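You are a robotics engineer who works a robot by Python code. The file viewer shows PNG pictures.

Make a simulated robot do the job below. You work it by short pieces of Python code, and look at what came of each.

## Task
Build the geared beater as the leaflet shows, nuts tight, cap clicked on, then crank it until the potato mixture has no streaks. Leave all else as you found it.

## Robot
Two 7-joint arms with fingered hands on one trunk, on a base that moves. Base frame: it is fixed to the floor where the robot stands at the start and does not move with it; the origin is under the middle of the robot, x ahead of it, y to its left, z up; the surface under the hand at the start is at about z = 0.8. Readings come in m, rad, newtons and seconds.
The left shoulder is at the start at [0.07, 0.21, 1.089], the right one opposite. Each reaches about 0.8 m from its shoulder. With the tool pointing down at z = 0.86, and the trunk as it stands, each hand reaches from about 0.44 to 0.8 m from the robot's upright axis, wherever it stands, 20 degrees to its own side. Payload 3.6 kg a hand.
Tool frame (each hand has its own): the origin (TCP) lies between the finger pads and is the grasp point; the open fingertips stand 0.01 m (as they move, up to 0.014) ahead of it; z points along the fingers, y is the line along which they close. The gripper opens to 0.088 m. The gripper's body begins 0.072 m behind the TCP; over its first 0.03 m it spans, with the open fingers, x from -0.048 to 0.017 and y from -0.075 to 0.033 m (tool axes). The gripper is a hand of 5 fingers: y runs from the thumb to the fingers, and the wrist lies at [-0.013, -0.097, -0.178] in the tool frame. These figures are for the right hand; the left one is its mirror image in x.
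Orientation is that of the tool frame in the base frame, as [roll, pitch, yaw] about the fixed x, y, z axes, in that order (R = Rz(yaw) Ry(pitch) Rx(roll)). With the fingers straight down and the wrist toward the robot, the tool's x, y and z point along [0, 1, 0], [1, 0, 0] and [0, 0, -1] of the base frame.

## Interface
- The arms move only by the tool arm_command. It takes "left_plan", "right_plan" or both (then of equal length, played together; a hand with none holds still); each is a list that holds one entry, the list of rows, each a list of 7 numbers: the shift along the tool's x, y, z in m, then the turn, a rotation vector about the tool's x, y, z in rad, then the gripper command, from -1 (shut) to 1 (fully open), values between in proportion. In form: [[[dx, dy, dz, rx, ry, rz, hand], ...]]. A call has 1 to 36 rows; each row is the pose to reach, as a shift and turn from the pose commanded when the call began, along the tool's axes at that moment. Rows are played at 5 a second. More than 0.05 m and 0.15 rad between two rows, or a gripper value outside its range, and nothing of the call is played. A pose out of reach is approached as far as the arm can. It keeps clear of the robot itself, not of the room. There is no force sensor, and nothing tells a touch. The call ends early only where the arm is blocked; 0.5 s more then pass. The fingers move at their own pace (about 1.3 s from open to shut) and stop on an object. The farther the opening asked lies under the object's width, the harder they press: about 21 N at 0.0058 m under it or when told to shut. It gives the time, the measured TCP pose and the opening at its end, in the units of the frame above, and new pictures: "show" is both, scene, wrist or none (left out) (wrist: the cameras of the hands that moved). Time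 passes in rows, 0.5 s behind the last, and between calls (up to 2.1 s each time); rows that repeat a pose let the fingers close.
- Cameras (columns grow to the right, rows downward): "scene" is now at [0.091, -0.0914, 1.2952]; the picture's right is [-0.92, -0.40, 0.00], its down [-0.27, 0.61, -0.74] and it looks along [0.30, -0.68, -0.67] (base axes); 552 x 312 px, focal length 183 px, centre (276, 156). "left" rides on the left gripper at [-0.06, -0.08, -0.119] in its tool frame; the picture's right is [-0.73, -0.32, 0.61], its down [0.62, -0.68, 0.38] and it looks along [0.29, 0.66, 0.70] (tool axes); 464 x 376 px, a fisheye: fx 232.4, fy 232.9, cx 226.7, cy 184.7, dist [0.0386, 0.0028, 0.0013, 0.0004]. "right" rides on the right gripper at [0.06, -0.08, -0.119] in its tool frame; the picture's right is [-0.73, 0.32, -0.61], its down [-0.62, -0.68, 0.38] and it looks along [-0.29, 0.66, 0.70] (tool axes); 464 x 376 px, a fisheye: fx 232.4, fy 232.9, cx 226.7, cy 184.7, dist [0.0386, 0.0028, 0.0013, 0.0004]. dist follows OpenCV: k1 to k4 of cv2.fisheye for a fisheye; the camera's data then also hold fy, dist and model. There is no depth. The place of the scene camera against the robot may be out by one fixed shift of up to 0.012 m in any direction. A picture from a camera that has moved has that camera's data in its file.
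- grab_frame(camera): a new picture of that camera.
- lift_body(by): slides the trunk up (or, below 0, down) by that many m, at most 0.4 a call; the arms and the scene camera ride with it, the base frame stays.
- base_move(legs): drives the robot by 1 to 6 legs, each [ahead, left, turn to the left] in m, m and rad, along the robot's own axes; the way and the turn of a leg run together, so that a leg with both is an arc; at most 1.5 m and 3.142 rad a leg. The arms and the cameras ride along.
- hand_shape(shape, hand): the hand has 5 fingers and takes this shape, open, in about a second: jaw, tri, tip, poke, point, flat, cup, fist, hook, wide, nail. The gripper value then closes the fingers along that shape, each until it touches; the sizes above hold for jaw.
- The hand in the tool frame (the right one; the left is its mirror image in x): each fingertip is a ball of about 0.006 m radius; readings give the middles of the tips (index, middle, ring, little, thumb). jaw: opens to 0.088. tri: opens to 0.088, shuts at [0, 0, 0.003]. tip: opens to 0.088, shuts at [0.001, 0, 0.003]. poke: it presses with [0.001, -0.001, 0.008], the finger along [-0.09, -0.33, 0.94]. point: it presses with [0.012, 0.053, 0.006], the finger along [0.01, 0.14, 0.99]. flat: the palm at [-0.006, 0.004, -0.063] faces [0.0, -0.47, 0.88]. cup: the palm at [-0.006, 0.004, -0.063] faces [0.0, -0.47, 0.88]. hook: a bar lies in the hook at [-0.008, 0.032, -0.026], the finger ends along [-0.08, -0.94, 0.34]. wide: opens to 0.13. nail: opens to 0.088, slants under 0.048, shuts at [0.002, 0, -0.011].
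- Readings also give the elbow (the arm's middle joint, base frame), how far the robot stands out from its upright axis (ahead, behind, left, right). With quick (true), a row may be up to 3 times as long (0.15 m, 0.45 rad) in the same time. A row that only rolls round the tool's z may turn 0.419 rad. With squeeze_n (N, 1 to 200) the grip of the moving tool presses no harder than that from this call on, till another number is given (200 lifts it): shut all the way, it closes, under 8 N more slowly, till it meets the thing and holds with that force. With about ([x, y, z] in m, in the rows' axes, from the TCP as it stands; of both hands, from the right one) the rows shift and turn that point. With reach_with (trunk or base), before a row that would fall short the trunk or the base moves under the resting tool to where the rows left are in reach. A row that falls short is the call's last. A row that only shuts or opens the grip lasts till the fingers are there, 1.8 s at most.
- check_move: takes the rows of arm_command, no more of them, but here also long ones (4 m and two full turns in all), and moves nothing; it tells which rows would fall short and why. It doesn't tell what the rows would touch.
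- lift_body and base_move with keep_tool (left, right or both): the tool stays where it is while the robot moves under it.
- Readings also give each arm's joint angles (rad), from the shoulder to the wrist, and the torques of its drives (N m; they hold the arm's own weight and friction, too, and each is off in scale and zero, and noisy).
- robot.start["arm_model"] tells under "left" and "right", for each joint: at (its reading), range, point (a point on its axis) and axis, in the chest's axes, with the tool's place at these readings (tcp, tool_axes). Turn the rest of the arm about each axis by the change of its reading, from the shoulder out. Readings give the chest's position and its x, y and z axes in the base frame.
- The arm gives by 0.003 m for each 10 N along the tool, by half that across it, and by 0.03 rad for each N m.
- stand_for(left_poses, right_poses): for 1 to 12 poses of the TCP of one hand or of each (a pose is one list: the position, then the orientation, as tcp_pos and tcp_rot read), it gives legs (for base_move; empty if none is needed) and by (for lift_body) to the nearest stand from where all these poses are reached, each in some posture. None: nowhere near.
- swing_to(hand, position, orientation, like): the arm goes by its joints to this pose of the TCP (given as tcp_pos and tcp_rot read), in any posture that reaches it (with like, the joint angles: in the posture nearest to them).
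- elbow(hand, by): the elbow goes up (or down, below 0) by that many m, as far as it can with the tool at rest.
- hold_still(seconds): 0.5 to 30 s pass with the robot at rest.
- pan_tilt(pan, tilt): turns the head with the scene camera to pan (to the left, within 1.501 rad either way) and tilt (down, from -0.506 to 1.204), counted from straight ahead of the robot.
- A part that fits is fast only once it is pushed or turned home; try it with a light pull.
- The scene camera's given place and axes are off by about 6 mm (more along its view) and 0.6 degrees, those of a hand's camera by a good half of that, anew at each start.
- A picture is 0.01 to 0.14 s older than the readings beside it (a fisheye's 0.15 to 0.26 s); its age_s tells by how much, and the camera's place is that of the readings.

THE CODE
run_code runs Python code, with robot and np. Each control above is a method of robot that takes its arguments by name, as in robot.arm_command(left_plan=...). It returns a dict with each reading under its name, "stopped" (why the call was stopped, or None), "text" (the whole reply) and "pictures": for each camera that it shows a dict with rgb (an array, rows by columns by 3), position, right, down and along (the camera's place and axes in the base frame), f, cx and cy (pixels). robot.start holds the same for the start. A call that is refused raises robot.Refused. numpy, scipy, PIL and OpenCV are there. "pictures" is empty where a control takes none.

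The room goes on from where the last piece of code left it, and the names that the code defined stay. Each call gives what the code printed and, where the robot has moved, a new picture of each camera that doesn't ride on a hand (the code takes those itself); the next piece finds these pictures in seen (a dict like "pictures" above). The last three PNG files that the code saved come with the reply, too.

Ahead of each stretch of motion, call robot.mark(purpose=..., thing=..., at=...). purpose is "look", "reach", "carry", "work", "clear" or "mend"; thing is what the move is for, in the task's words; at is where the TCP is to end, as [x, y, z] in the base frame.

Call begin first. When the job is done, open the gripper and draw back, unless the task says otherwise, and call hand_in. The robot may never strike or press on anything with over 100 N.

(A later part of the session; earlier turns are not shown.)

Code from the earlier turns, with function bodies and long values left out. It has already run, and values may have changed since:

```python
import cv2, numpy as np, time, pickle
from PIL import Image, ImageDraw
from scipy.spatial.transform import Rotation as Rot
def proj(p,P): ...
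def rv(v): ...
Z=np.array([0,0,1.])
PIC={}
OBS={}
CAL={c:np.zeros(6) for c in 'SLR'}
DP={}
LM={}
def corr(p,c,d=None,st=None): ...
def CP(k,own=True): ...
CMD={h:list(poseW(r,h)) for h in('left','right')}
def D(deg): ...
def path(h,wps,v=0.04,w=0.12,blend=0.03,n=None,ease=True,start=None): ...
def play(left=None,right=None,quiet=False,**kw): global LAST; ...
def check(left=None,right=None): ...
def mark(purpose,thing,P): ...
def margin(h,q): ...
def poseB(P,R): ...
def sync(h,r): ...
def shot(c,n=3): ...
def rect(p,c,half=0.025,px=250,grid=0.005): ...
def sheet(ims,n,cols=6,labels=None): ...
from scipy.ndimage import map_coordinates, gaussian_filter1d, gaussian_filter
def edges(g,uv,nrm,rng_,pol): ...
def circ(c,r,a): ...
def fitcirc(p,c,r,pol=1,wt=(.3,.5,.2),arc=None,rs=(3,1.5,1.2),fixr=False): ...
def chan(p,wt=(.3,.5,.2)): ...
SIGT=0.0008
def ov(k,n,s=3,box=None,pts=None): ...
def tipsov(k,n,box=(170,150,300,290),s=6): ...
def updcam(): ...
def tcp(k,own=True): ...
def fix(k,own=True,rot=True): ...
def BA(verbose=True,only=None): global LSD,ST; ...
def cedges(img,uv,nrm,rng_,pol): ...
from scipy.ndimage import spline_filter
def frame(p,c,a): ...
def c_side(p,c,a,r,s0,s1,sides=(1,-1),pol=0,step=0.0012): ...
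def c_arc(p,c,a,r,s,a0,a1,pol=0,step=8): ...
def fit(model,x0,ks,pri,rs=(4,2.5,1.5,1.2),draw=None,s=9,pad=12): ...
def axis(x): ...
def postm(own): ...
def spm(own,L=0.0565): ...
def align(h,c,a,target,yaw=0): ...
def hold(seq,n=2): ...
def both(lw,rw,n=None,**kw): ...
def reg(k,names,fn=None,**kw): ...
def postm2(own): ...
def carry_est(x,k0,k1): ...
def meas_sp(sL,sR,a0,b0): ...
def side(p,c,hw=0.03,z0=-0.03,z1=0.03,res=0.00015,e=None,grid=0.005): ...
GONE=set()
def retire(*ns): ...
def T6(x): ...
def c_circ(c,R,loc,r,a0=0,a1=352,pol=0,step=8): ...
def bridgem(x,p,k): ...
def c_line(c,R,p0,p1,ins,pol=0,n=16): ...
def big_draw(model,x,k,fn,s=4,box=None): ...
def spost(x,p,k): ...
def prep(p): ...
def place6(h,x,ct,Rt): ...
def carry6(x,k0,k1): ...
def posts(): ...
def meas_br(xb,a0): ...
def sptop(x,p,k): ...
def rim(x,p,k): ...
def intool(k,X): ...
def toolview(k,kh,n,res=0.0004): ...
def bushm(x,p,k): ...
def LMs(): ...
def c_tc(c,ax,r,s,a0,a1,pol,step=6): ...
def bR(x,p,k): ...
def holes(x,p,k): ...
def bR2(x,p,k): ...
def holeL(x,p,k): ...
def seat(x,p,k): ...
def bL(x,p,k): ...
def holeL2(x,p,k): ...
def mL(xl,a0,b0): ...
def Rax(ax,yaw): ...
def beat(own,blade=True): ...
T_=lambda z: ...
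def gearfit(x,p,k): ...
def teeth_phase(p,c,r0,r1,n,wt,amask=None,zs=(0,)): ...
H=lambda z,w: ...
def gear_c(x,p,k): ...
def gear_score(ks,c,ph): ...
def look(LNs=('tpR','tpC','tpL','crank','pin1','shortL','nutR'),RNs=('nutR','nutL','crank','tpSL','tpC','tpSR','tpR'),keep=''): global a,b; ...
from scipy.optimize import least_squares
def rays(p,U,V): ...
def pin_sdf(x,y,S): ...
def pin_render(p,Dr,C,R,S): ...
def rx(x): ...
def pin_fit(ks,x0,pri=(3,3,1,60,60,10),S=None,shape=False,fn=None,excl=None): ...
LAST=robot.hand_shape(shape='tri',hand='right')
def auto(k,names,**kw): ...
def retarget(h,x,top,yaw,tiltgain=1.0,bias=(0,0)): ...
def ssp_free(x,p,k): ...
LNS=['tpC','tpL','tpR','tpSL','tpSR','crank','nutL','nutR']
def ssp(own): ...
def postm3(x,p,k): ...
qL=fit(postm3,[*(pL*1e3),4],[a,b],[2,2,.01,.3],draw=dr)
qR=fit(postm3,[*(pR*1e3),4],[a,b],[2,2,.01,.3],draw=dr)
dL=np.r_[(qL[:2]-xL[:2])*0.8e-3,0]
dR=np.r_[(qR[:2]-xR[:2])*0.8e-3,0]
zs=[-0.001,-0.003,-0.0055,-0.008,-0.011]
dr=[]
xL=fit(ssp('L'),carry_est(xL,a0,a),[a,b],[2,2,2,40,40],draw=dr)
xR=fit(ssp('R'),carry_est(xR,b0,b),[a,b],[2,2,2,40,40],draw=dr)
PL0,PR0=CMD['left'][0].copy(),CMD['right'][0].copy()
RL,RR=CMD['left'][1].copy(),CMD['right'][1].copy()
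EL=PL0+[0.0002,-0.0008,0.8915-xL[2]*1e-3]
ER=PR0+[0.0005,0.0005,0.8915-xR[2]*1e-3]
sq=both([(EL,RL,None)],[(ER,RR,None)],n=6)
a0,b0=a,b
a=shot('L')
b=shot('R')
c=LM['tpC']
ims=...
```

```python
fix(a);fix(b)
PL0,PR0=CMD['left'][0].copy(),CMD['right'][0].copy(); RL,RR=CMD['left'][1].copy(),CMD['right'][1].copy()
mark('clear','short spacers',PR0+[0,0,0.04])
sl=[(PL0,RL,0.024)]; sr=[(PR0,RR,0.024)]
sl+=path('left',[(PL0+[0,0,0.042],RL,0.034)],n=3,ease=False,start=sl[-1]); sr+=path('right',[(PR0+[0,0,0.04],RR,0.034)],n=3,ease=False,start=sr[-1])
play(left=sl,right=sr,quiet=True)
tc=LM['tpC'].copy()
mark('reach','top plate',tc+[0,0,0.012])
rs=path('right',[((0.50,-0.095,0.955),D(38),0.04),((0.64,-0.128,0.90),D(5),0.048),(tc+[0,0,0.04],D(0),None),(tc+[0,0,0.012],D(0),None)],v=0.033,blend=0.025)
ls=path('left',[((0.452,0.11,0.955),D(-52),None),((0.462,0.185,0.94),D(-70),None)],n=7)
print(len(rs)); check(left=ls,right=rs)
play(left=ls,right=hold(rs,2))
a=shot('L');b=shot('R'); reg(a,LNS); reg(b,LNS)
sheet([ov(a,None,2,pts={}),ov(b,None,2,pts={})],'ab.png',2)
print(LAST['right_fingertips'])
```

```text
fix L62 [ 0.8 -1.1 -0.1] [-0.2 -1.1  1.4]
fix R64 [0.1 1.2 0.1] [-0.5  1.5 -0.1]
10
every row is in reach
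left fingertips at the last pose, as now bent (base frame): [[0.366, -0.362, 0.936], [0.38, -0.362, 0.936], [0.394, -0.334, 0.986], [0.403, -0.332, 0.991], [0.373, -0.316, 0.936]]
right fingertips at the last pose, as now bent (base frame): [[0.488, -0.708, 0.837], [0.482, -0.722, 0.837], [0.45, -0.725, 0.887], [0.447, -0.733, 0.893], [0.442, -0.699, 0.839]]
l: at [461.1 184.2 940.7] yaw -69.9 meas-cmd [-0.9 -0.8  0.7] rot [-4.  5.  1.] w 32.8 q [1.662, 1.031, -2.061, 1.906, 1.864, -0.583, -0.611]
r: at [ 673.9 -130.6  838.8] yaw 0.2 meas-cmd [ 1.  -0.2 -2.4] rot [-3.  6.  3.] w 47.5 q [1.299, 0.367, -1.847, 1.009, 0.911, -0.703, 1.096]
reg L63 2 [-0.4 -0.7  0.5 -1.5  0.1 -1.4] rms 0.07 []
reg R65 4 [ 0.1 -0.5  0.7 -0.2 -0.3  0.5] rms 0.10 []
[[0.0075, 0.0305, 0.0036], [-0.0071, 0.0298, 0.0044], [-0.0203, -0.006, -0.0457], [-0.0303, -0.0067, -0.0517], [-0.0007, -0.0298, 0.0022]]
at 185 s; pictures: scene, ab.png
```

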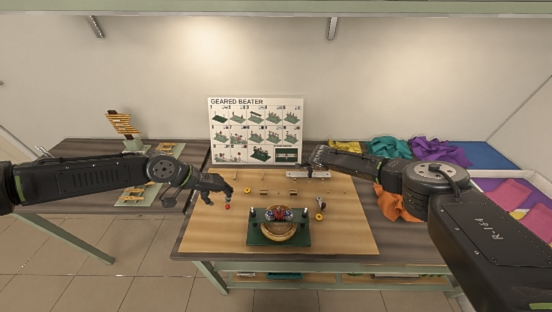

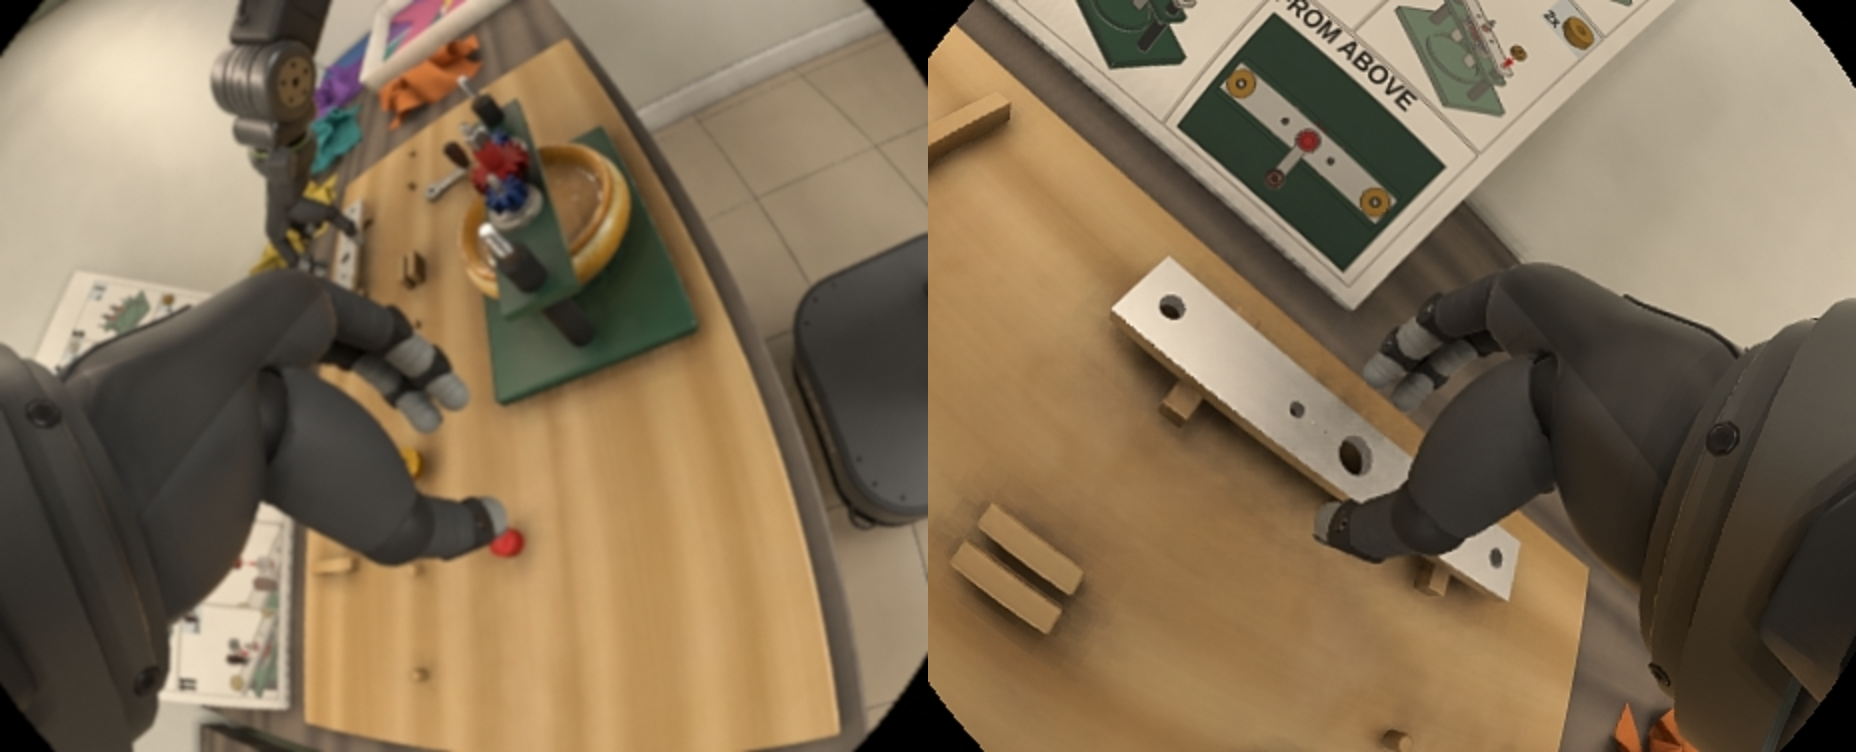

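```python
def platem(x,p,k):
    c,R=T6(x); w=x[6]; t=x[7]; Lh=x[8]
    if k[0]=='R':
        return (c_circ(c,R,[0,82.0,0],4.35,pol=1)+c_circ(c,R,[0,-82.0,0],4.35,pol=1,step=12)+c_circ(c,R,[0,27.4,0],2.9,pol=1,step=14)+c_circ(c,R,[0,0,0],7.35,-60,120,pol=1)
          +c_line(c,R,[w,22,0],[w,92,0],[-1,0,0],-1)+c_line(c,R,[-w+2,Lh,0],[w-2,Lh,0],[0,-1,0],-1)+c_line(c,R,[-w,15,0],[-w,92,0],[1,0,0],-1)+c_line(c,R,[-w+2,-Lh,0],[w-2,-Lh,0],[0,1,0],-1,n=8)+c_line(c,R,[-w,-92,0],[-w,-72,0],[1,0,0],-1,n=8))
    return (c_circ(c,R,[0,82.0,0],4.35,pol=1)+c_line(c,R,[w,50,0],[w,92,0],[-1,0,0],-1)+c_line(c,R,[-w,-90,0],[-w,92,0],[1,0,0],-1,n=30)+c_line(c,R,[-w+2,Lh,0],[w-2,Lh,0],[0,-1,0],-1))
dr=[]
xp=fit(platem,[*(LM['tpC']*1e3),0,0,0,15,7,96],[b],[2,2,2,10,10,10,1,.01,2],draw=dr); print(intool(b,xp[:3]*1e-3))
dr[0].save('d.png')
fix(b)
T=xp[:3]*1e-3+[0.0003,0,-0.0012]; Rg=rv(np.array([0,0,xp[5]*1e-3]))@D(0)
mark('reach','top plate',T)
play(right=hold(path('right',[(T,Rg,0.04)],n=3),2))
b=shot('R'); reg(b,LNS)
xp2=fit(platem,xp,[b],[2,2,2,10,10,10,.01,.01,.01]); print(intool(b,xp2[:3]*1e-3),LAST['right_fingertips'])
```

```text
x [ 672.98 -130.33  828.99   -3.02   -7.37   -1.41   14.86    7.     95.75] sd [0.13 0.07 0.19 2.05 8.62 1.43 0.11 0.01 0.14] med 0.15 n 179/188
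[-1.1  0.3 10.5]
fix R65 [-0.2  1.1 -1.7] [-1.3  6.6  2.7]
r: at [ 673.6 -130.9  829.1] yaw -0.4 meas-cmd [ 0.3 -0.6  1.3] rot [-3. -2. -5.] w 39.9 q [1.276, 0.358, -1.845, 0.986, 0.88, -0.688, 1.119]
reg R66 4 [-0.  -0.2 -0.1  0.2  0.1  0.3] rms 0.06 []
  x [ 673.01 -130.25  829.08   -3.76  -11.15   -2.28   14.86    7.     95.74] sd [0.09 0.06 0.11 1.68 5.41 1.35 0.01 0.01 0.01] med 0.17 n 177/188
[ 1.1 -0.3 -0.1] [[0.0073, 0.0268, 0.0038], [-0.0079, 0.0247, 0.0028], [-0.0205, -0.0063, -0.0473], [-0.0303, -0.0067, -0.0517], [0.0002, -0.026, 0.0021]]
at 186 s; pictures: scene, d.png
```

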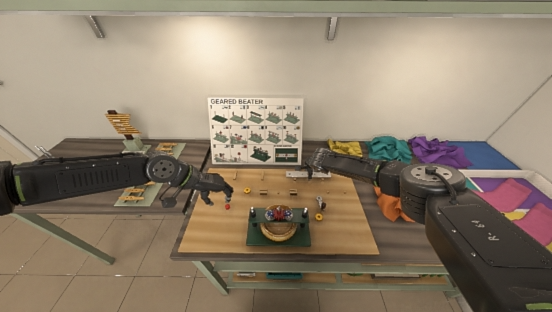

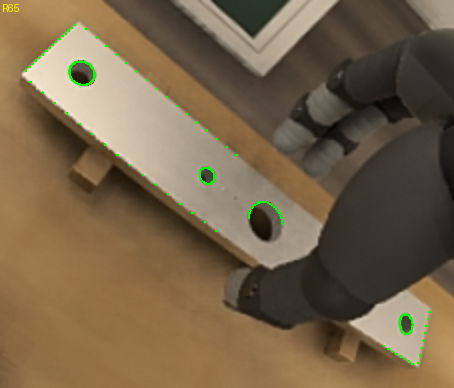

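```python
fix(b)
T=CMD['right'][0]+[0,0.0006,-0.0014]; Rg=rv(np.array([0,0,xp2[5]*1e-3]))@D(0)
mark('reach','top plate',T)
play(right=[(T,Rg,0.036),(T,Rg,0.036),(T,Rg,0.0),(T,Rg,0.0)],squeeze_n=14)
b=shot('R'); DP[b]=np.zeros(6)
xp3=fit(platem,xp2,[b],[2,2,2,30,30,30,.01,.01,.01]); print(intool(b,xp3[:3]*1e-3),LAST['right_fingertips'])
P,R=tcp(b); print('plate axes in tool',np.round(R.T@T6(xp3)[1],3))
ov(b,'z.png',7,(160,160,280,280),{})
```

```text
fix R66 [ 0.  -1.   1.2] [-1.7 -3.5 -3.9]
r: at [ 672.  -131.7  827.2] yaw -0.3 meas-cmd [-1.3 -0.9 -0.4] rot [ 7.  1. -4.] w 25.2 q [1.272, 0.361, -1.841, 0.988, 0.881, -0.681, 1.119]
  x [ 670.4  -130.57  829.29   -3.19  -11.44  -12.15   14.86    7.     95.74] sd [0.1  0.06 0.12 1.75 6.46 1.4  0.01 0.01 0.01] med 0.20 n 164/186
[ 0.5 -1.1 -2.3] [[0.0081, 0.0184, 0.0025], [-0.0075, 0.0178, 0.0033], [-0.0208, -0.0043, -0.0545], [-0.0311, -0.0044, -0.0588], [-0.0002, -0.0187, 0.002]]
plate axes in tool [[-0.006  1.     0.01 ]
 [ 1.     0.006 -0.01 ]
 [-0.011  0.01  -1.   ]]
at 189 s; pictures: scene, z.png
```

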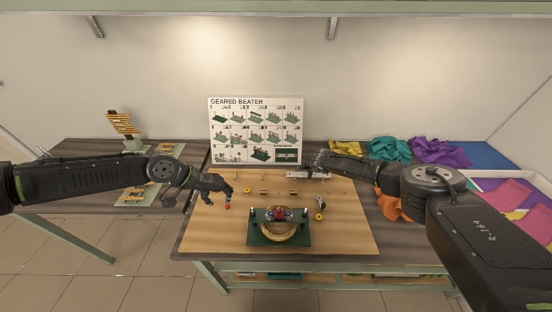

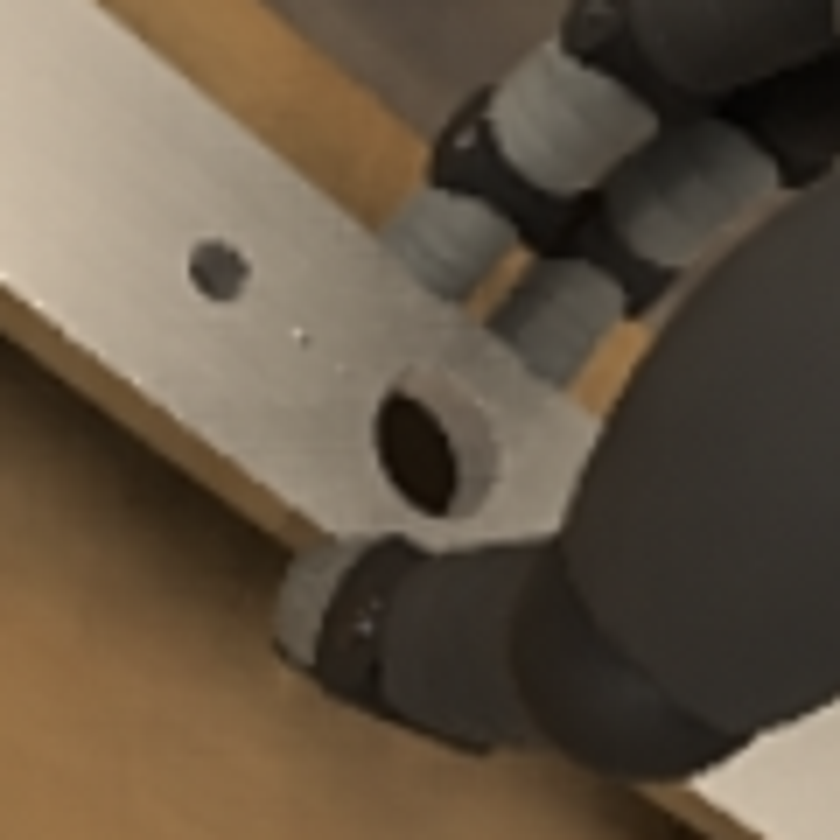

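```python
retire('tpC','tpL','tpR','tpSL','tpSR')
LM['postL']=np.array([0.4433,0.0816,0.9327]); LM['postR']=np.array([0.4434,-0.0825,0.9327])
pc,Rp=posts(); print(pc,Rot.from_matrix(Rp).as_rotvec())
fix(b)
H,RH=place6('right',xp3,np.r_[pc[:2],0.9585],Rp)
P0=CMD['right'][0].copy()
rs=path('right',[(P0+[-0.002,0.001,0.035],None,None),(H+[0.10,-0.05,-0.008],RH,None),(H+[0.03,-0.01,0.008],None,None),(H+[0,0,0.004],None,None),(H,None,None)],v=0.024,blend=0.03)
print(len(rs)); check(right=rs)
mark('carry','top plate',H)
play(right=hold(rs,2))
a0,b0=a,b; a=shot('L');b=shot('R'); LNS=['crank','nutL','nutR']; DP[a]=DP[a0].copy()
reg(b,LNS)
print(LAST['right_fingertips'])
dr=[]
xq=fit(platem,carry6(xp3,b0,b),[b],[3,3,3,50,50,50,.01,.01,.01],draw=dr,rs=(6,4,2.5,1.5,1.2)); print(intool(b,xq[:3]*1e-3))
sheet([ov(a,None,2,pts={}),ov(b,None,2,pts={})],'ab.png',2); dr[0].save('d.png')
```

```text
[ 0.4434 -0.0004  0.9327] [0.     0.     0.0006]
fix R67 [-1.8 -0.3 -0.6] [ 6.7 -1.  -3.8]
15
every row is in reach
right fingertips at the last pose, as now bent (base frame): [[0.313, -0.507, 0.954], [0.307, -0.523, 0.954], [0.282, -0.528, 1.011], [0.279, -0.537, 1.016], [0.275, -0.503, 0.955]]
r: at [445.2  -2.7 957.9] yaw 0.4 meas-cmd [ 0.8 -1.7  1.7] rot [-5.  1.  1.] w 25.0 q [1.752, 0.321, -2.073, 2.101, 0.84, -1.299, 2.004]
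reg R68 1 [-0.2  0.  -0.2 -0.   0.4  0.1] rms 0.02 []
[[0.0081, 0.0184, 0.0025], [-0.0075, 0.0178, 0.0033], [-0.0206, -0.004, -0.055], [-0.0311, -0.0044, -0.0588], [-0.0003, -0.0197, 0.0024]]
  x [444.27  -1.99 958.74   9.76   1.48   4.43  14.86   7.    95.74] sd [0.1  0.07 0.12 1.84 6.54 1.48 0.01 0.01 0.01] med 0.26 n 163/188
[ 0.7 -1.  -2.2]
at 192 s; pictures: scene, ab.png, d.png
```

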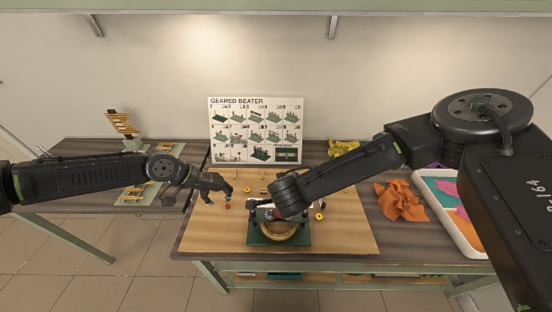

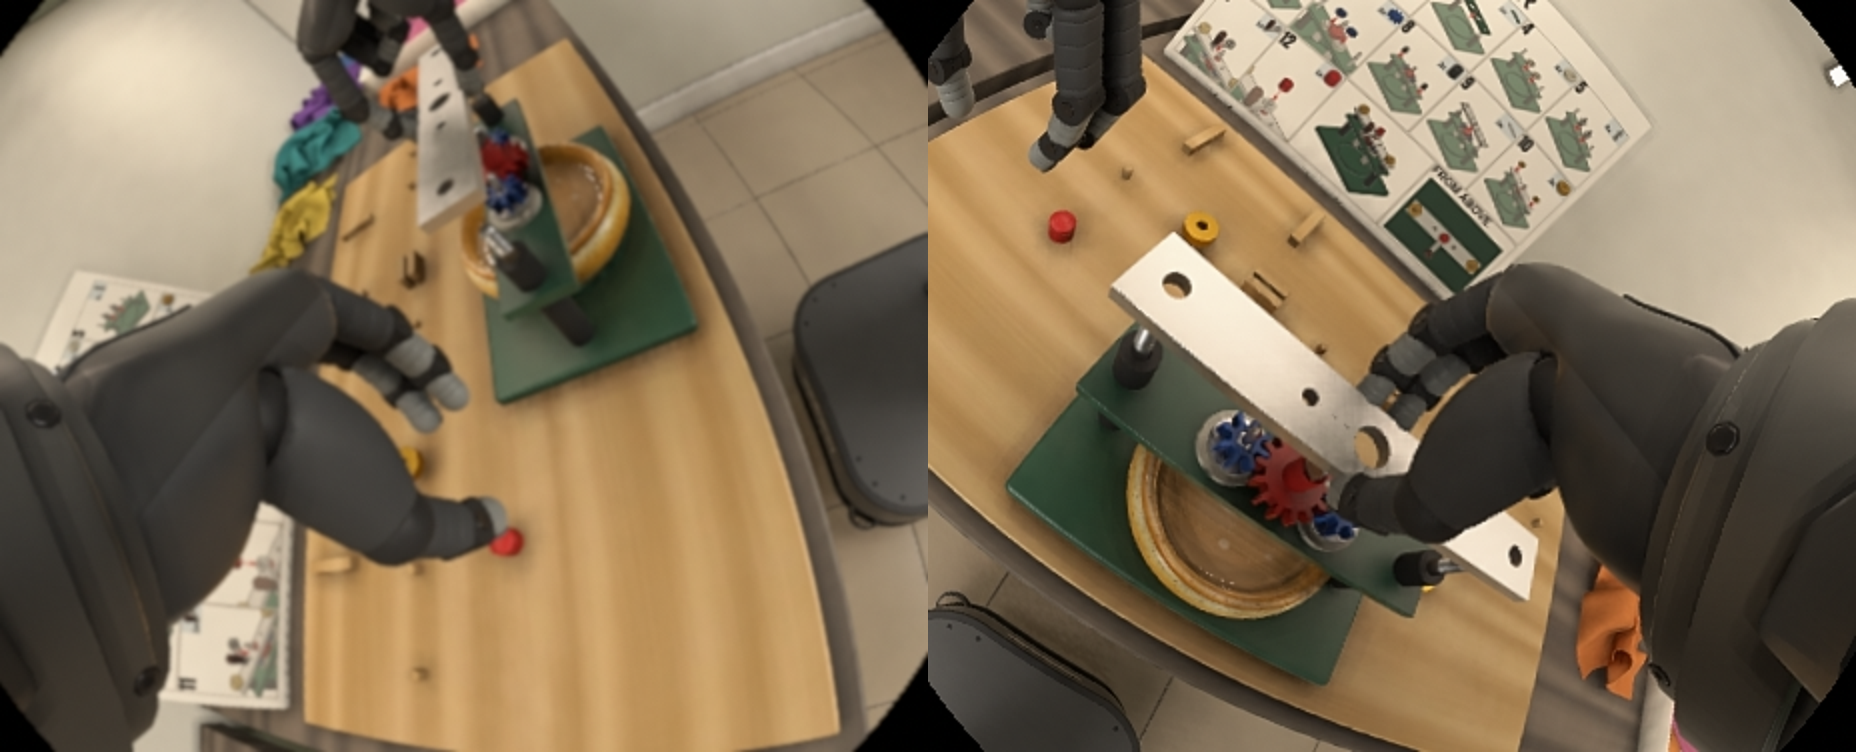

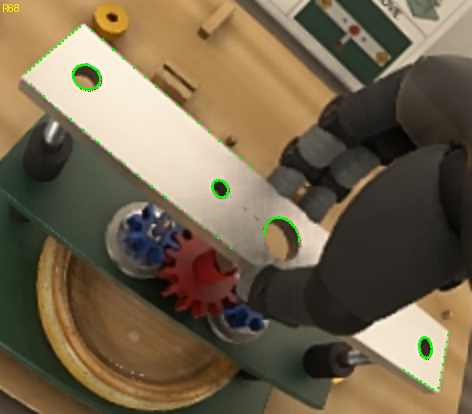

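```python
print(SIGT)
def basem(x,p,k):
    c,R=T6(x); w=x[6]; Lh=x[7]; t=x[8]; o=R.T@(p['position']-c)*1e3; out=[]
    zf=0 if o[0]<w else -t; zn=-t if o[0]<-w else 0; zl=0 if o[1]<Lh else -t; zr=0 if o[1]>-Lh else -t
    out+=c_line(c,R,[w,72,zf],[w,Lh-4,zf],[-1,0,0],1,8)+c_line(c,R,[w,-72,zf],[w,-Lh+4,zf],[-1,0,0],1,8)
    out+=c_line(c,R,[-w,-Lh+4,zn],[-w,Lh-4,zn],[1,0,0],1,30)
    out+=c_line(c,R,[-w+4,Lh,zl],[w-4,Lh,zl],[0,-1,0],1,20)+c_line(c,R,[-w+4,-Lh,zr],[w-4,-Lh,zr],[0,1,0],1,20)
    return out
dr=[]
KS=['R45','R48','R53','R58','R61','R62','R64','L45','L52','L59','L60','L62']
xb=fit(basem,[442.6,-0.7,825,0,0,0,65.2,103,13.5],KS,[2,2,2,5,5,10,2,2,2],draw=dr)
sheet(dr[:8],'d.png',4)
```

```text
0.0008
  x [445.19  -0.4  823.83  -1.68  -2.56  -0.36  65.34 104.8    6.82] sd [0.08 0.05 0.14 1.12 2.44 0.64 0.09 0.05 0.38] med 0.18 n 575/633
at 192 s; pictures: d.png
```

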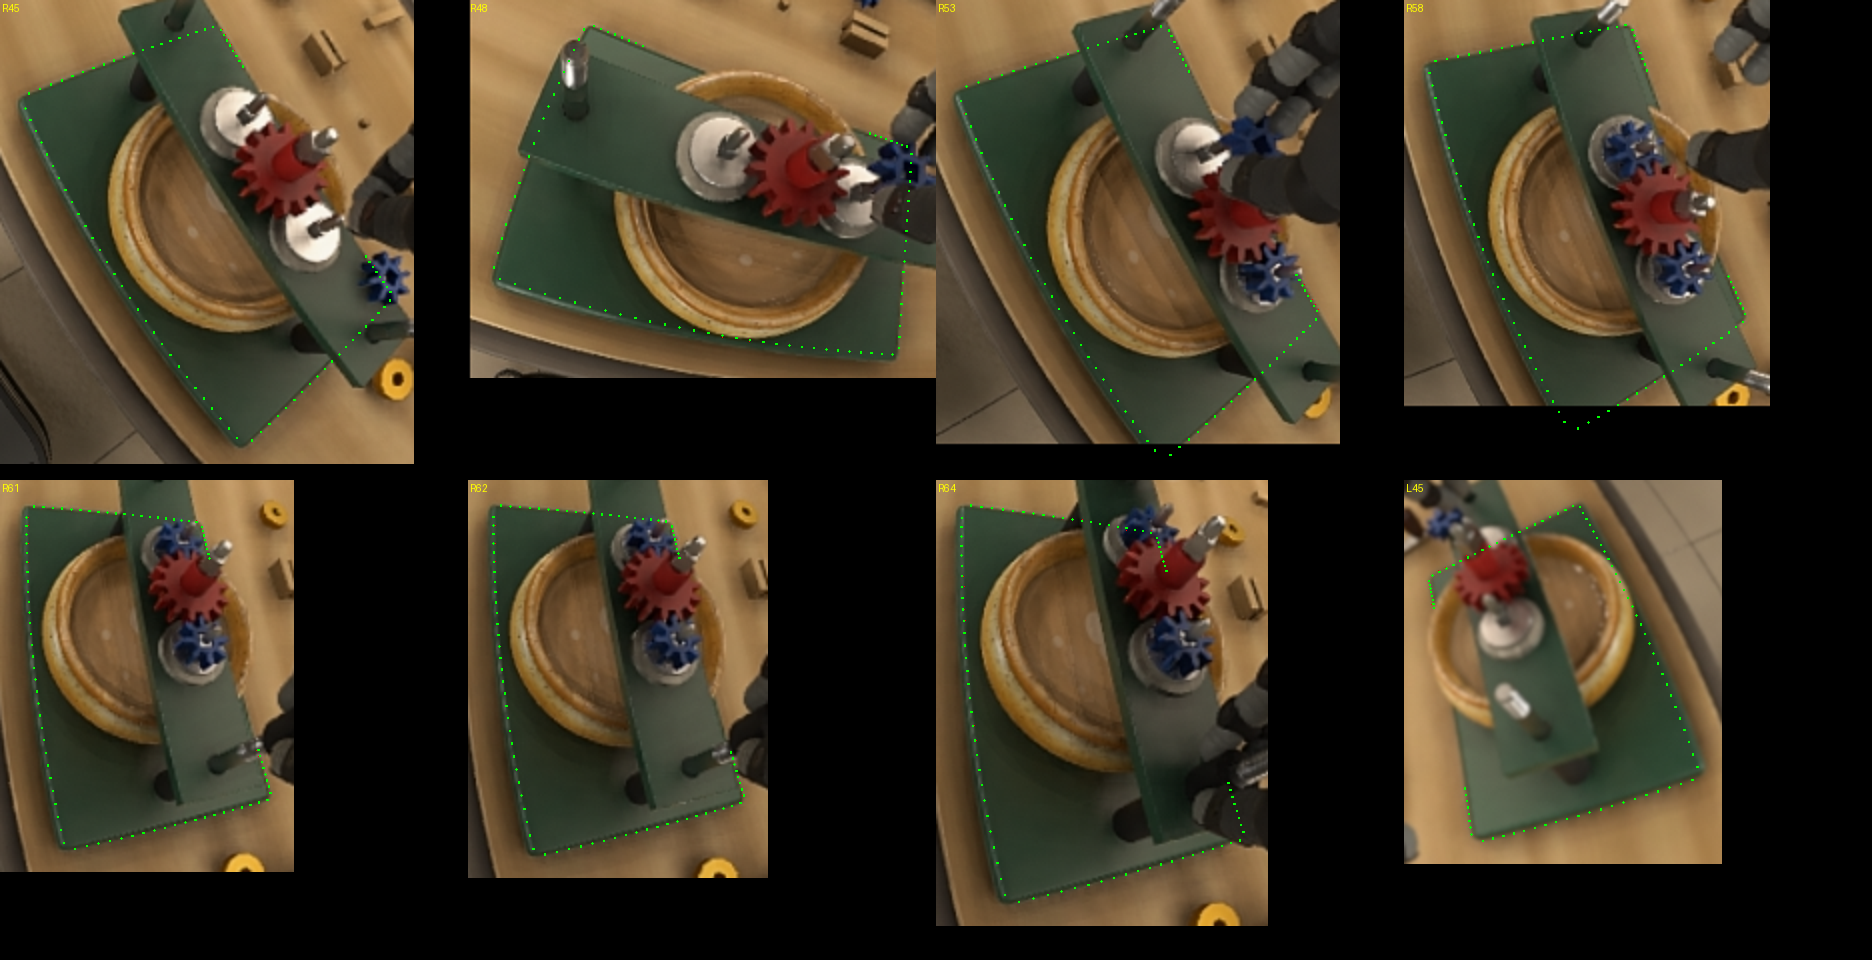

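```python
_PREP={}
def gedges(k,uv,nr,rg):
    p=PIC[k]
    if k not in _PREP: _PREP[k]=[spline_filter(255*(p['rgb'][...,0]/255.)**2.0,3,mode='nearest')]*3
    d,st,ok=cedges(_PREP[k],uv,nr,rg,np.ones(len(uv)))
    e=uv+d[:,None]*nr; m=2.5 if k[0]=='R' else 3.5
    S=lambda q:np.stack([map_coordinates(p['rgb'][...,c].astype(float),[q[:,1],q[:,0]],order=1,cval=0) for c in range(3)],1)
    i=S(e-m*nr);o=S(e+m*nr)
    ok&=(i[:,1]>i[:,0]+3)&(i[:,1]>i[:,2]+3)&(o[:,0]>o[:,1]+15)&(o[:,0]>90)
    return e,ok
def boxsil(c,R,w,Lh,t,p,step=5):
    o=R.T@(p['position']-c)*1e3; zf=0 if o[0]<w else -t; zn=-t if o[0]<-w else 0; zl=0 if o[1]<Lh else -t; zr=0 if o[1]>-Lh else -t
    n1=int(2*Lh/step); n2=max(6,int(2*w/step))
    return (c_line(c,R,[w,-Lh+4,zf],[w,Lh-4,zf],[-1,0,0],1,n1)+c_line(c,R,[-w,-Lh+4,zn],[-w,Lh-4,zn],[1,0,0],1,n1)+c_line(c,R,[-w+4,Lh,zl],[w-4,Lh,zl],[0,-1,0],1,n2)+c_line(c,R,[-w+4,-Lh,zr],[w-4,-Lh,zr],[0,1,0],1,n2))
def framem(x,p):
    # x: base cx,cy,z,yaw,w,Lh,t ; bridge cx,cy,z,yaw,w,Lh,t
    return boxsil(x[0:3]*1e-3,rv(np.array([0,0,x[3]*1e-3])),x[4],x[5],x[6],p,6.0001-0)[:4]+boxsil(x[7:10]*1e-3,rv(np.array([0,0,x[10]*1e-3])),x[11],x[12],x[13],p,4)
_bs=boxsil
def boxsil(c,R,w,Lh,t,p,step=5):
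    o=R.T@(p['position']-c)*1e3; zf=0 if o[0]<w else -t; zn=-t if o[0]<-w else 0; zl=0 if o[1]<Lh else -t; zr=0 if o[1]>-Lh else -t
    n1=36 if w>40 else 48; n2=22 if w>40 else 9
    return (c_line(c,R,[w,-Lh+4,zf],[w,Lh-4,zf],[-1,0,0],1,n1)+c_line(c,R,[-w,-Lh+4,zn],[-w,Lh-4,zn],[1,0,0],1,n1)+c_line(c,R,[-w+4,Lh,zl],[w-4,Lh,zl],[0,-1,0],1,n2)+c_line(c,R,[-w+4,-Lh,zr],[w-4,-Lh,zr],[0,1,0],1,n2))
catc=lambda cs:[np.concatenate([c[i] for c in cs]) for i in range(4)]
def frame_obs(k,x,rg):
    p=CP(k); P,Pt,Pi,pol=catc(framem(x,p)); uv=proj(p,P); t=proj(p,Pt)-uv; nr=np.stack([t[:,1],-t[:,0]],1); nr/=np.linalg.norm(nr,axis=1)[:,None]
    nr*=np.sign(((uv-proj(p,Pi))*nr).sum(1))[:,None]; e,ok=gedges(k,uv,nr,rg); ok&=(uv[:,0]>6)&(uv[:,0]<457)&(uv[:,1]>6)&(uv[:,1]<369)&(np.hypot(uv[:,0]-227,uv[:,1]-185)<255)
    return e,nr,ok
XF=np.array([443.3,-0.4,824,0,67.3,104.8,12.3, 443.3,-0.4,890,0,21,96,8.])
KS=['R45','R46','R48','R50','R53','R58','R59','R61','R62','R63','R64','L45','L52','L59','L60','L61','L62']
for rg in (3,2,1.3):
    ob={k:frame_obs(k,XF,rg) for k in KS}; ps={k:CP(k) for k in KS}; x0=XF.copy()
    f=lambda x:np.concatenate([(((proj(ps[k],catc(framem(x,ps[k]))[0])-ob[k][0])*ob[k][1]).sum(1))[ob[k][2]] for k in KS]+[(x-x0)*.3])
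    s=least_squares(f,XF,loss='cauchy',f_scale=0.35,diff_step=None,x_scale=1.0); XF=s.x; print(np.round(XF,2),np.median(abs(s.fun)),len(s.fun))
def regf(k,names=(),rgs=(4,2.5,1.3),pri=0.0012,draw=None,quiet=False):
    """register picture k on the green frame's edges and on landmarks"""
    DP.setdefault(k,np.zeros(6))
    for rg in rgs:
        e,nr,ok=frame_obs(k,XF,rg)
        if rg==rgs[-1] or rg==rgs[-2]: auto(k,[n for n in names if n not in GONE])
        ob=[(n,OBS[(k,n)]) for n in names if (k,n) in OBS and n not in GONE]; P=catc(framem(XF,CP(k)))[0]
        def f(d):
            p=corr(PIC[k],CAL[k[0]],d*1e-3); r=[(((proj(p,P)-e)*nr).sum(1))[ok]/0.6]
            if ob: r.append(((proj(p,np.array([LM[n] for n,_ in ob]))-np.array([o[:2] for _,o in ob]))/0.2).ravel())
            return np.concatenate(r+[d*1e-3/np.array([pri]*3+[pri*2]*3)])
        s=least_squares(f,DP[k]*1e3,loss='soft_l1',f_scale=0.8); DP[k]=s.x*1e-3
    sd=np.sqrt(np.diag(np.linalg.inv(s.jac.T@s.jac)))
    if not quiet: print('regf',k,ok.sum(),len(ob),np.round(s.x,1),'sd',np.round(sd,1),'med %.2f'%(np.median(abs(s.fun[:ok.sum()]))*.6 if ok.any() else 0))
    if draw is not None:
        I=Image.fromarray(PIC[k]['rgb']).resize((928,752),Image.BICUBIC); d=ImageDraw.Draw(I)
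        for (u,v) in (proj(CP(k),P)[ok]+.5)*2: d.ellipse([u-1,v-1,u+1,v+1],fill=(0,255,255))
        draw.append(I)
for k in ['R53','R58','R62','L52','L60']:
    d0=DP[k].copy(); P0_=tcp(k)[0]; DP[k]=np.zeros(6); regf(k); print('   was',np.round(d0*1e3,1),'tcp diff',np.round((tcp(k)[0]-P0_)*1e3,2)); DP[k]=d0
dr=[]; regf(a,LNS,draw=dr); regf(b,LNS,draw=dr); sheet(dr,'d.png',2)
```

```text
[443.2   -0.4  823.44   0.9   67.6  104.9    6.53 443.18  -0.69 889.77  -1.22  20.84  96.02   8.19] 0.2037427112764428 1210
[443.3   -0.39 823.41   1.08  67.53 104.91   6.36 443.16  -0.7  889.73  -1.35  20.85  96.04   8.1 ] 0.19143297824553507 1203
[443.34  -0.38 823.4    1.16  67.48 104.92   6.29 443.13  -0.72 889.73  -1.44  20.88  96.07   7.99] 0.16937228378176095 1121
regf R53 68 0 [ 2.7  0.2  1.2 -0.4 13.4  1.1] sd [0.7 0.6 0.5 1.9 3.3 1.6] med 0.15
   was [-0.1 -0.1  0.3  0.3 -0.5  0.8] tcp diff [ 1.09  0.25 -0.49]
regf R58 63 0 [ 0.6  0.7 -1.1  0.3  0.   0.6] sd [0.4 0.6 0.5 1.9 1.8 1.5] med 0.10
   was [ 0.6  0.5 -1.1  1.1  0.   0.5] tcp diff [0.02 0.13 0.  ]
regf R62 67 0 [ 0.5  0.2 -1.2 -0.2 -0.4  0.1] sd [0.6 0.6 0.5 2.  2.  1.7] med 0.09
   was [ 0.5  0.2 -0.7 -0.3  0.1 -0.2] tcp diff [ 0.12  0.04 -0.49]
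regf L52 87 0 [ 0.  -1.   0.8 -1.1  2.7 -0.8] sd [0.5 0.7 0.7 2.7 2.1 1.9] med 0.12
   was [-0.3 -1.2  0.3 -1.3 -0.1 -0.8] tcp diff [0.03 0.17 0.26]
regf L60 83 0 [-0.5 -0.4 -1.2 -2.9 -1.7 -1.6] sd [0.5 0.8 0.6 3.  2.4 1.8] med 0.19
   was [-0.3 -0.7 -0.  -0.9  0.4 -1. ] tcp diff [ 0.08  0.   -0.95]
regf L64 85 1 [-1.8 -1.3  0.3  0.9 -3.4 -0.3] sd [0.7 0.6 0.7 2.3 2.4 1.8] med 0.18
regf R68 43 1 [-0.2  0.1  0.   0.1  0.8 -0.5] sd [0.4 0.5 0.4 1.7 1.8 1.2] med 0.12
at 192 s; pictures: d.png
```

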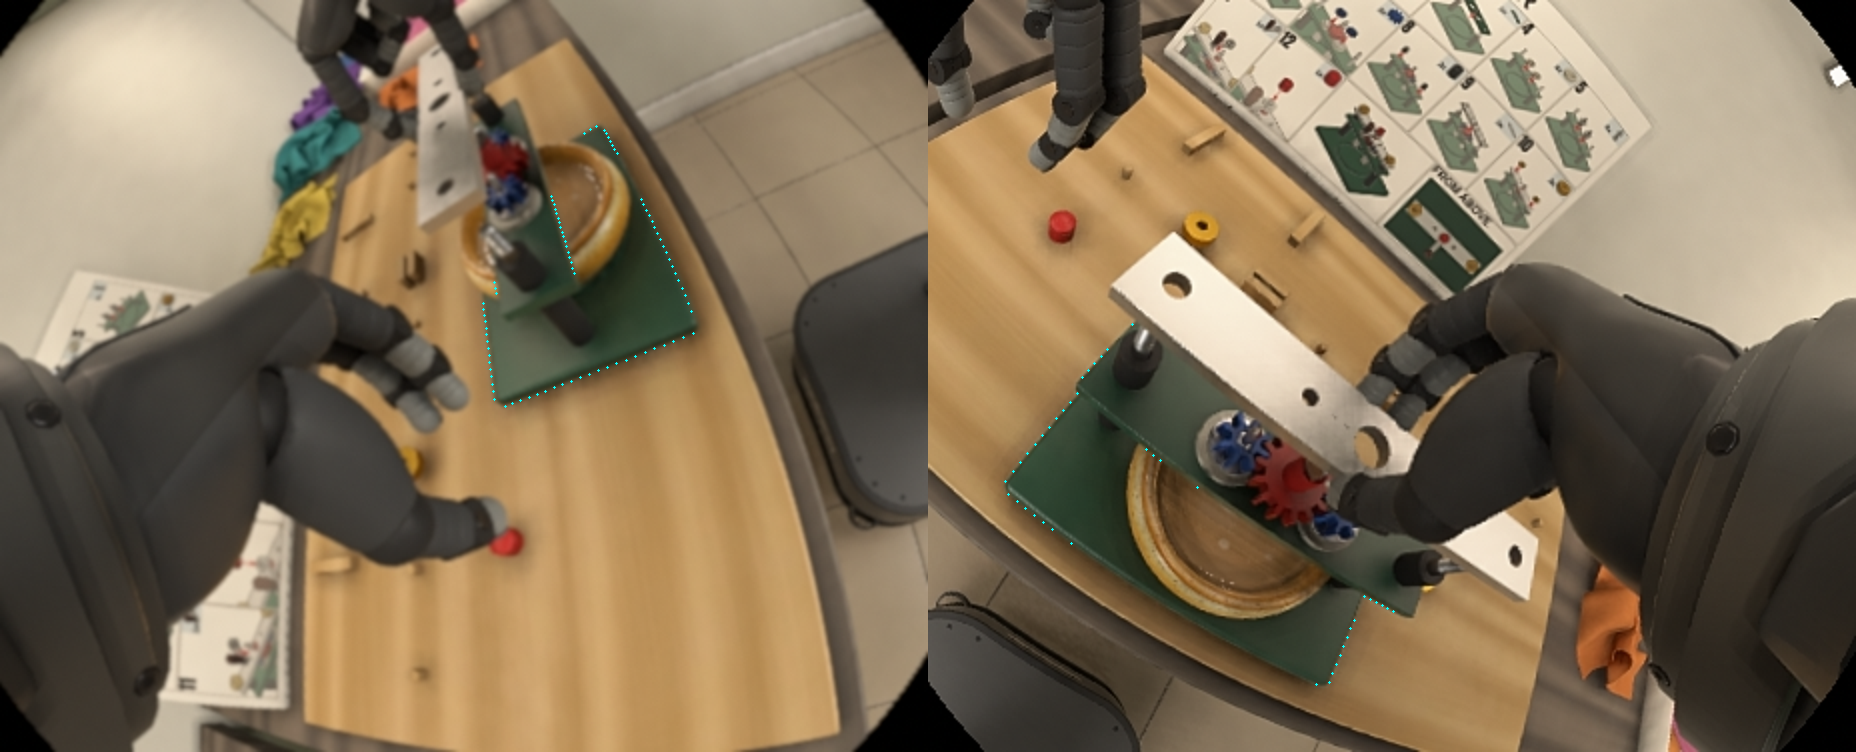

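```python
regf(a,LNS,pri=0.0008); regf(b,LNS,pri=0.0008)
dr=[]
xq=fit(platem,xq,[b],[3,3,3,50,50,50,.01,.01,.01]); print(intool(b,xq[:3]*1e-3))
xq2=fit(platem,xq,[a,b],[3,3,3,50,50,50,.01,.01,.01],draw=dr); print(intool(b,xq2[:3]*1e-3))
def postm4(x,p,k): return c_side(p,x[:3]*1e-3,Z,x[3]*1e-3,-0.017,-0.006)+c_side(p,x[:3]*1e-3,Z,0.00904,-0.040,-0.024,pol=1)
qL=fit(postm4,[*(LM['postL']*1e3),4],[a,b],[1,1,.01,.1],draw=dr); qR=fit(postm4,[*(LM['postR']*1e3),4],[a,b],[1,.3,.01,.1],draw=dr)
sheet(dr,'d.png',3)
```

```text
regf L64 84 1 [-1.5 -1.1  0.3  0.2 -2.2 -0.4] sd [0.6 0.5 0.5 1.5 2.3 1.4] med 0.17
regf R68 43 1 [-0.3  0.1 -0.   0.   0.6 -0.3] sd [0.4 0.4 0.4 1.2 1.4 1.1] med 0.11
  x [444.2   -2.01 958.91   9.84   1.61   4.01  14.86   7.    95.74] sd [0.1  0.07 0.12 1.84 6.54 1.48 0.01 0.01 0.01] med 0.26 n 163/188
[ 0.7 -1.  -2.2]
  x [443.87  -2.47 959.53  21.45   8.18   9.23  14.86   7.    95.74] sd [0.08 0.06 0.09 0.92 6.37 1.02 0.01 0.01 0.01] med 0.31 n 228/268
[ 0.2 -1.3 -2.8]
  x [442.79  81.04 932.7    3.81] sd [0.1  0.08 0.01 0.08] med 0.26 n 73/82
  x [442.79 -82.13 932.7    3.93] sd [0.16 0.26 0.01 0.08] med 0.29 n 72/74
at 192 s; pictures: d.png
```

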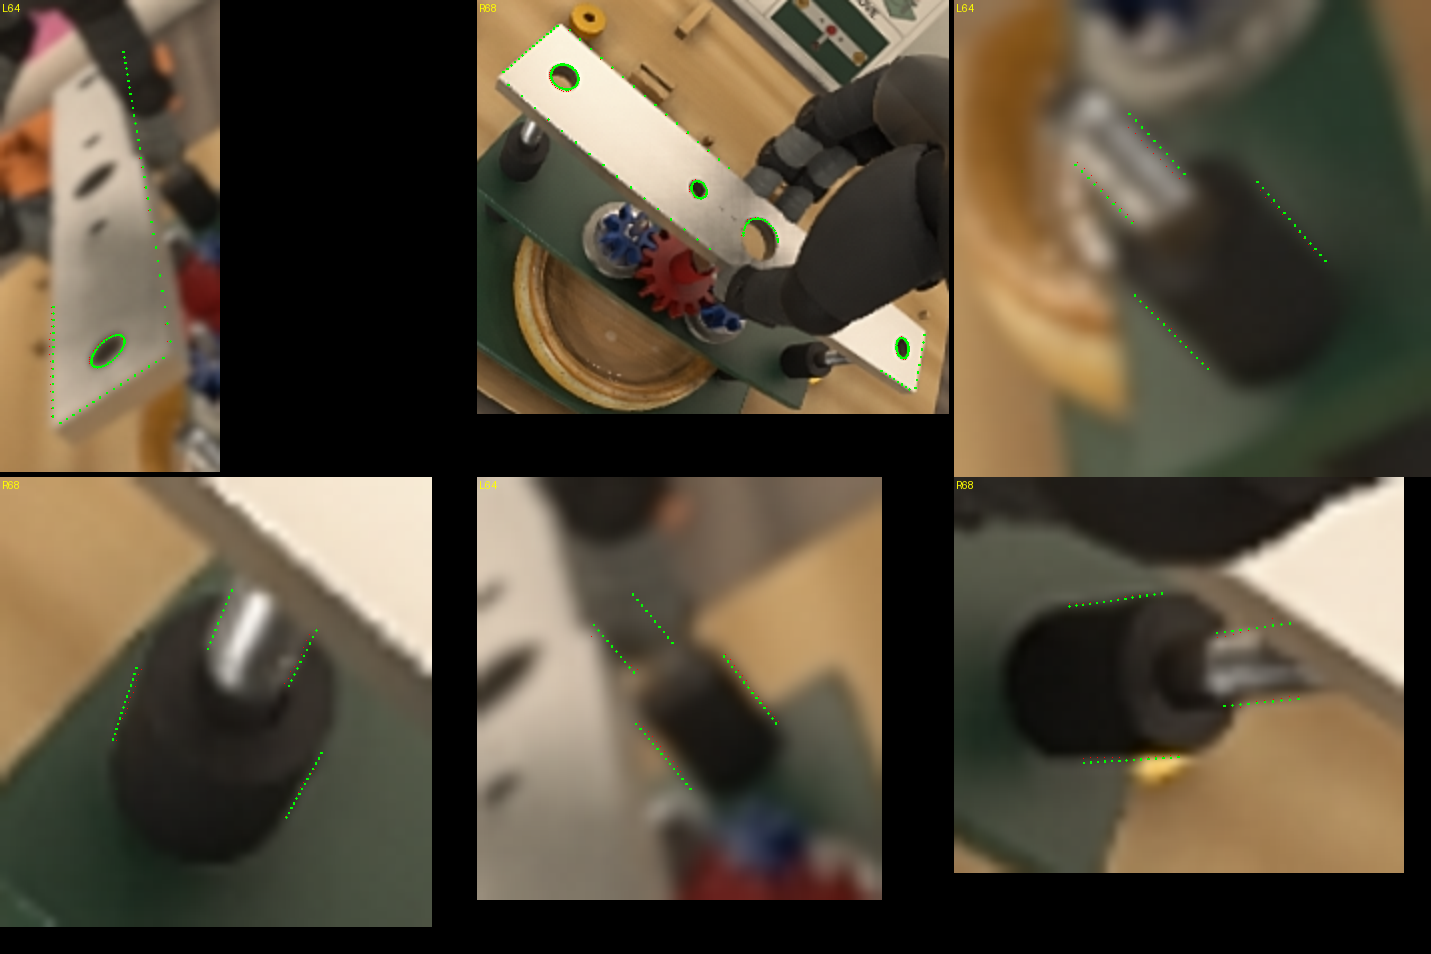

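```python
fix(b)
pc=np.array([0.4431,-0.0005,0.9327]); Rp=np.eye(3)
H1,RH=place6('right',xq,np.r_[pc[:2],0.954],Rp); H2=H1+[0,0,0.9428-0.954]
mark('carry','top plate',H2)
play(right=hold(path('right',[(H1,RH,None),(H2,RH,None)],n=5,blend=0.002),2))
a0,b0=a,b; a=shot('L');b=shot('R'); DP[a]=DP[a0].copy()
regf(a,LNS,pri=0.0008); regf(b,LNS,pri=0.0008)
print(LAST['right_fingertips'])
dr=[]
xq=fit(platem,carry6(xq,b0,b),[b],[3,3,3,50,50,50,.01,.01,.01],draw=dr); print(intool(b,xq[:3]*1e-3))
def platemL(x,p,k):
    c,R=T6(x); w=x[6]; t=x[7]; Lh=x[8]
    return c_circ(c,R,[0,82.0,0],4.35,pol=1)+c_circ(c,R,[0,27.4,0],2.9,pol=1,step=30)+c_circ(c,R,[0,0,0],7.35,pol=1,step=20)+c_line(c,R,[w,40,0],[w,92,0],[-1,0,0],-1)
xl_=fit(platemL,xq,[a],[2,.3,.3,2,5,2,.01,.01,.01],draw=dr)
qL=fit(postm4,[*(LM['postL']*1e3),4],[a,b],[1,1,.01,.1],draw=dr); qR=fit(postm4,[*(LM['postR']*1e3),4],[b],[1,.3,.01,.1],draw=dr)
sheet(dr,'d.png',3)
```

```text
fix R68 [ 0.7 -1.7  0.6] [-4.3 -0.3  1.1]
r: at [443.   -0.4 941.6] yaw 0.5 meas-cmd [-1.   0.8  1. ] rot [-1.  3.  5.] w 25.0 q [1.758, 0.267, -2.145, 2.073, 0.82, -1.258, 2.061]
regf L65 83 2 [-1.5 -1.3  0.4  0.1 -2.7  0.1] sd [0.6 0.4 0.6 1.3 2.4 1.2] med 0.19
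regf R69 34 1 [ 0.1 -0.2 -0.5  0.   1.7 -0.8] sd [0.5 0.4 0.4 1.3 2.1 1.2] med 0.17
[[0.0081, 0.0184, 0.0025], [-0.0075, 0.0178, 0.0033], [-0.0206, -0.004, -0.055], [-0.0311, -0.0044, -0.0588], [-0.0003, -0.0197, 0.0024]]
  x [442.06   0.45 943.68  -0.72  -0.16   3.44  14.86   7.    95.74] sd [0.1  0.07 0.12 1.84 6.52 1.47 0.01 0.01 0.01] med 0.24 n 164/188
[ 0.7 -1.  -2.1]
  x [441.23  -0.07 944.3    2.01   0.65   3.9   14.86   7.    95.74] sd [0.17 0.25 0.17 1.55 4.75 1.7  0.01 0.01 0.01] med 0.11 n 90/91
  x [443.01  81.   932.7    3.94] sd [0.14 0.09 0.01 0.09] med 0.35 n 45/63
  x [442.76 -82.56 932.7    4.  ] sd [0.2  0.29 0.01 0.1 ] med 0.14 n 24/28
at 194 s; pictures: scene, d.png
```

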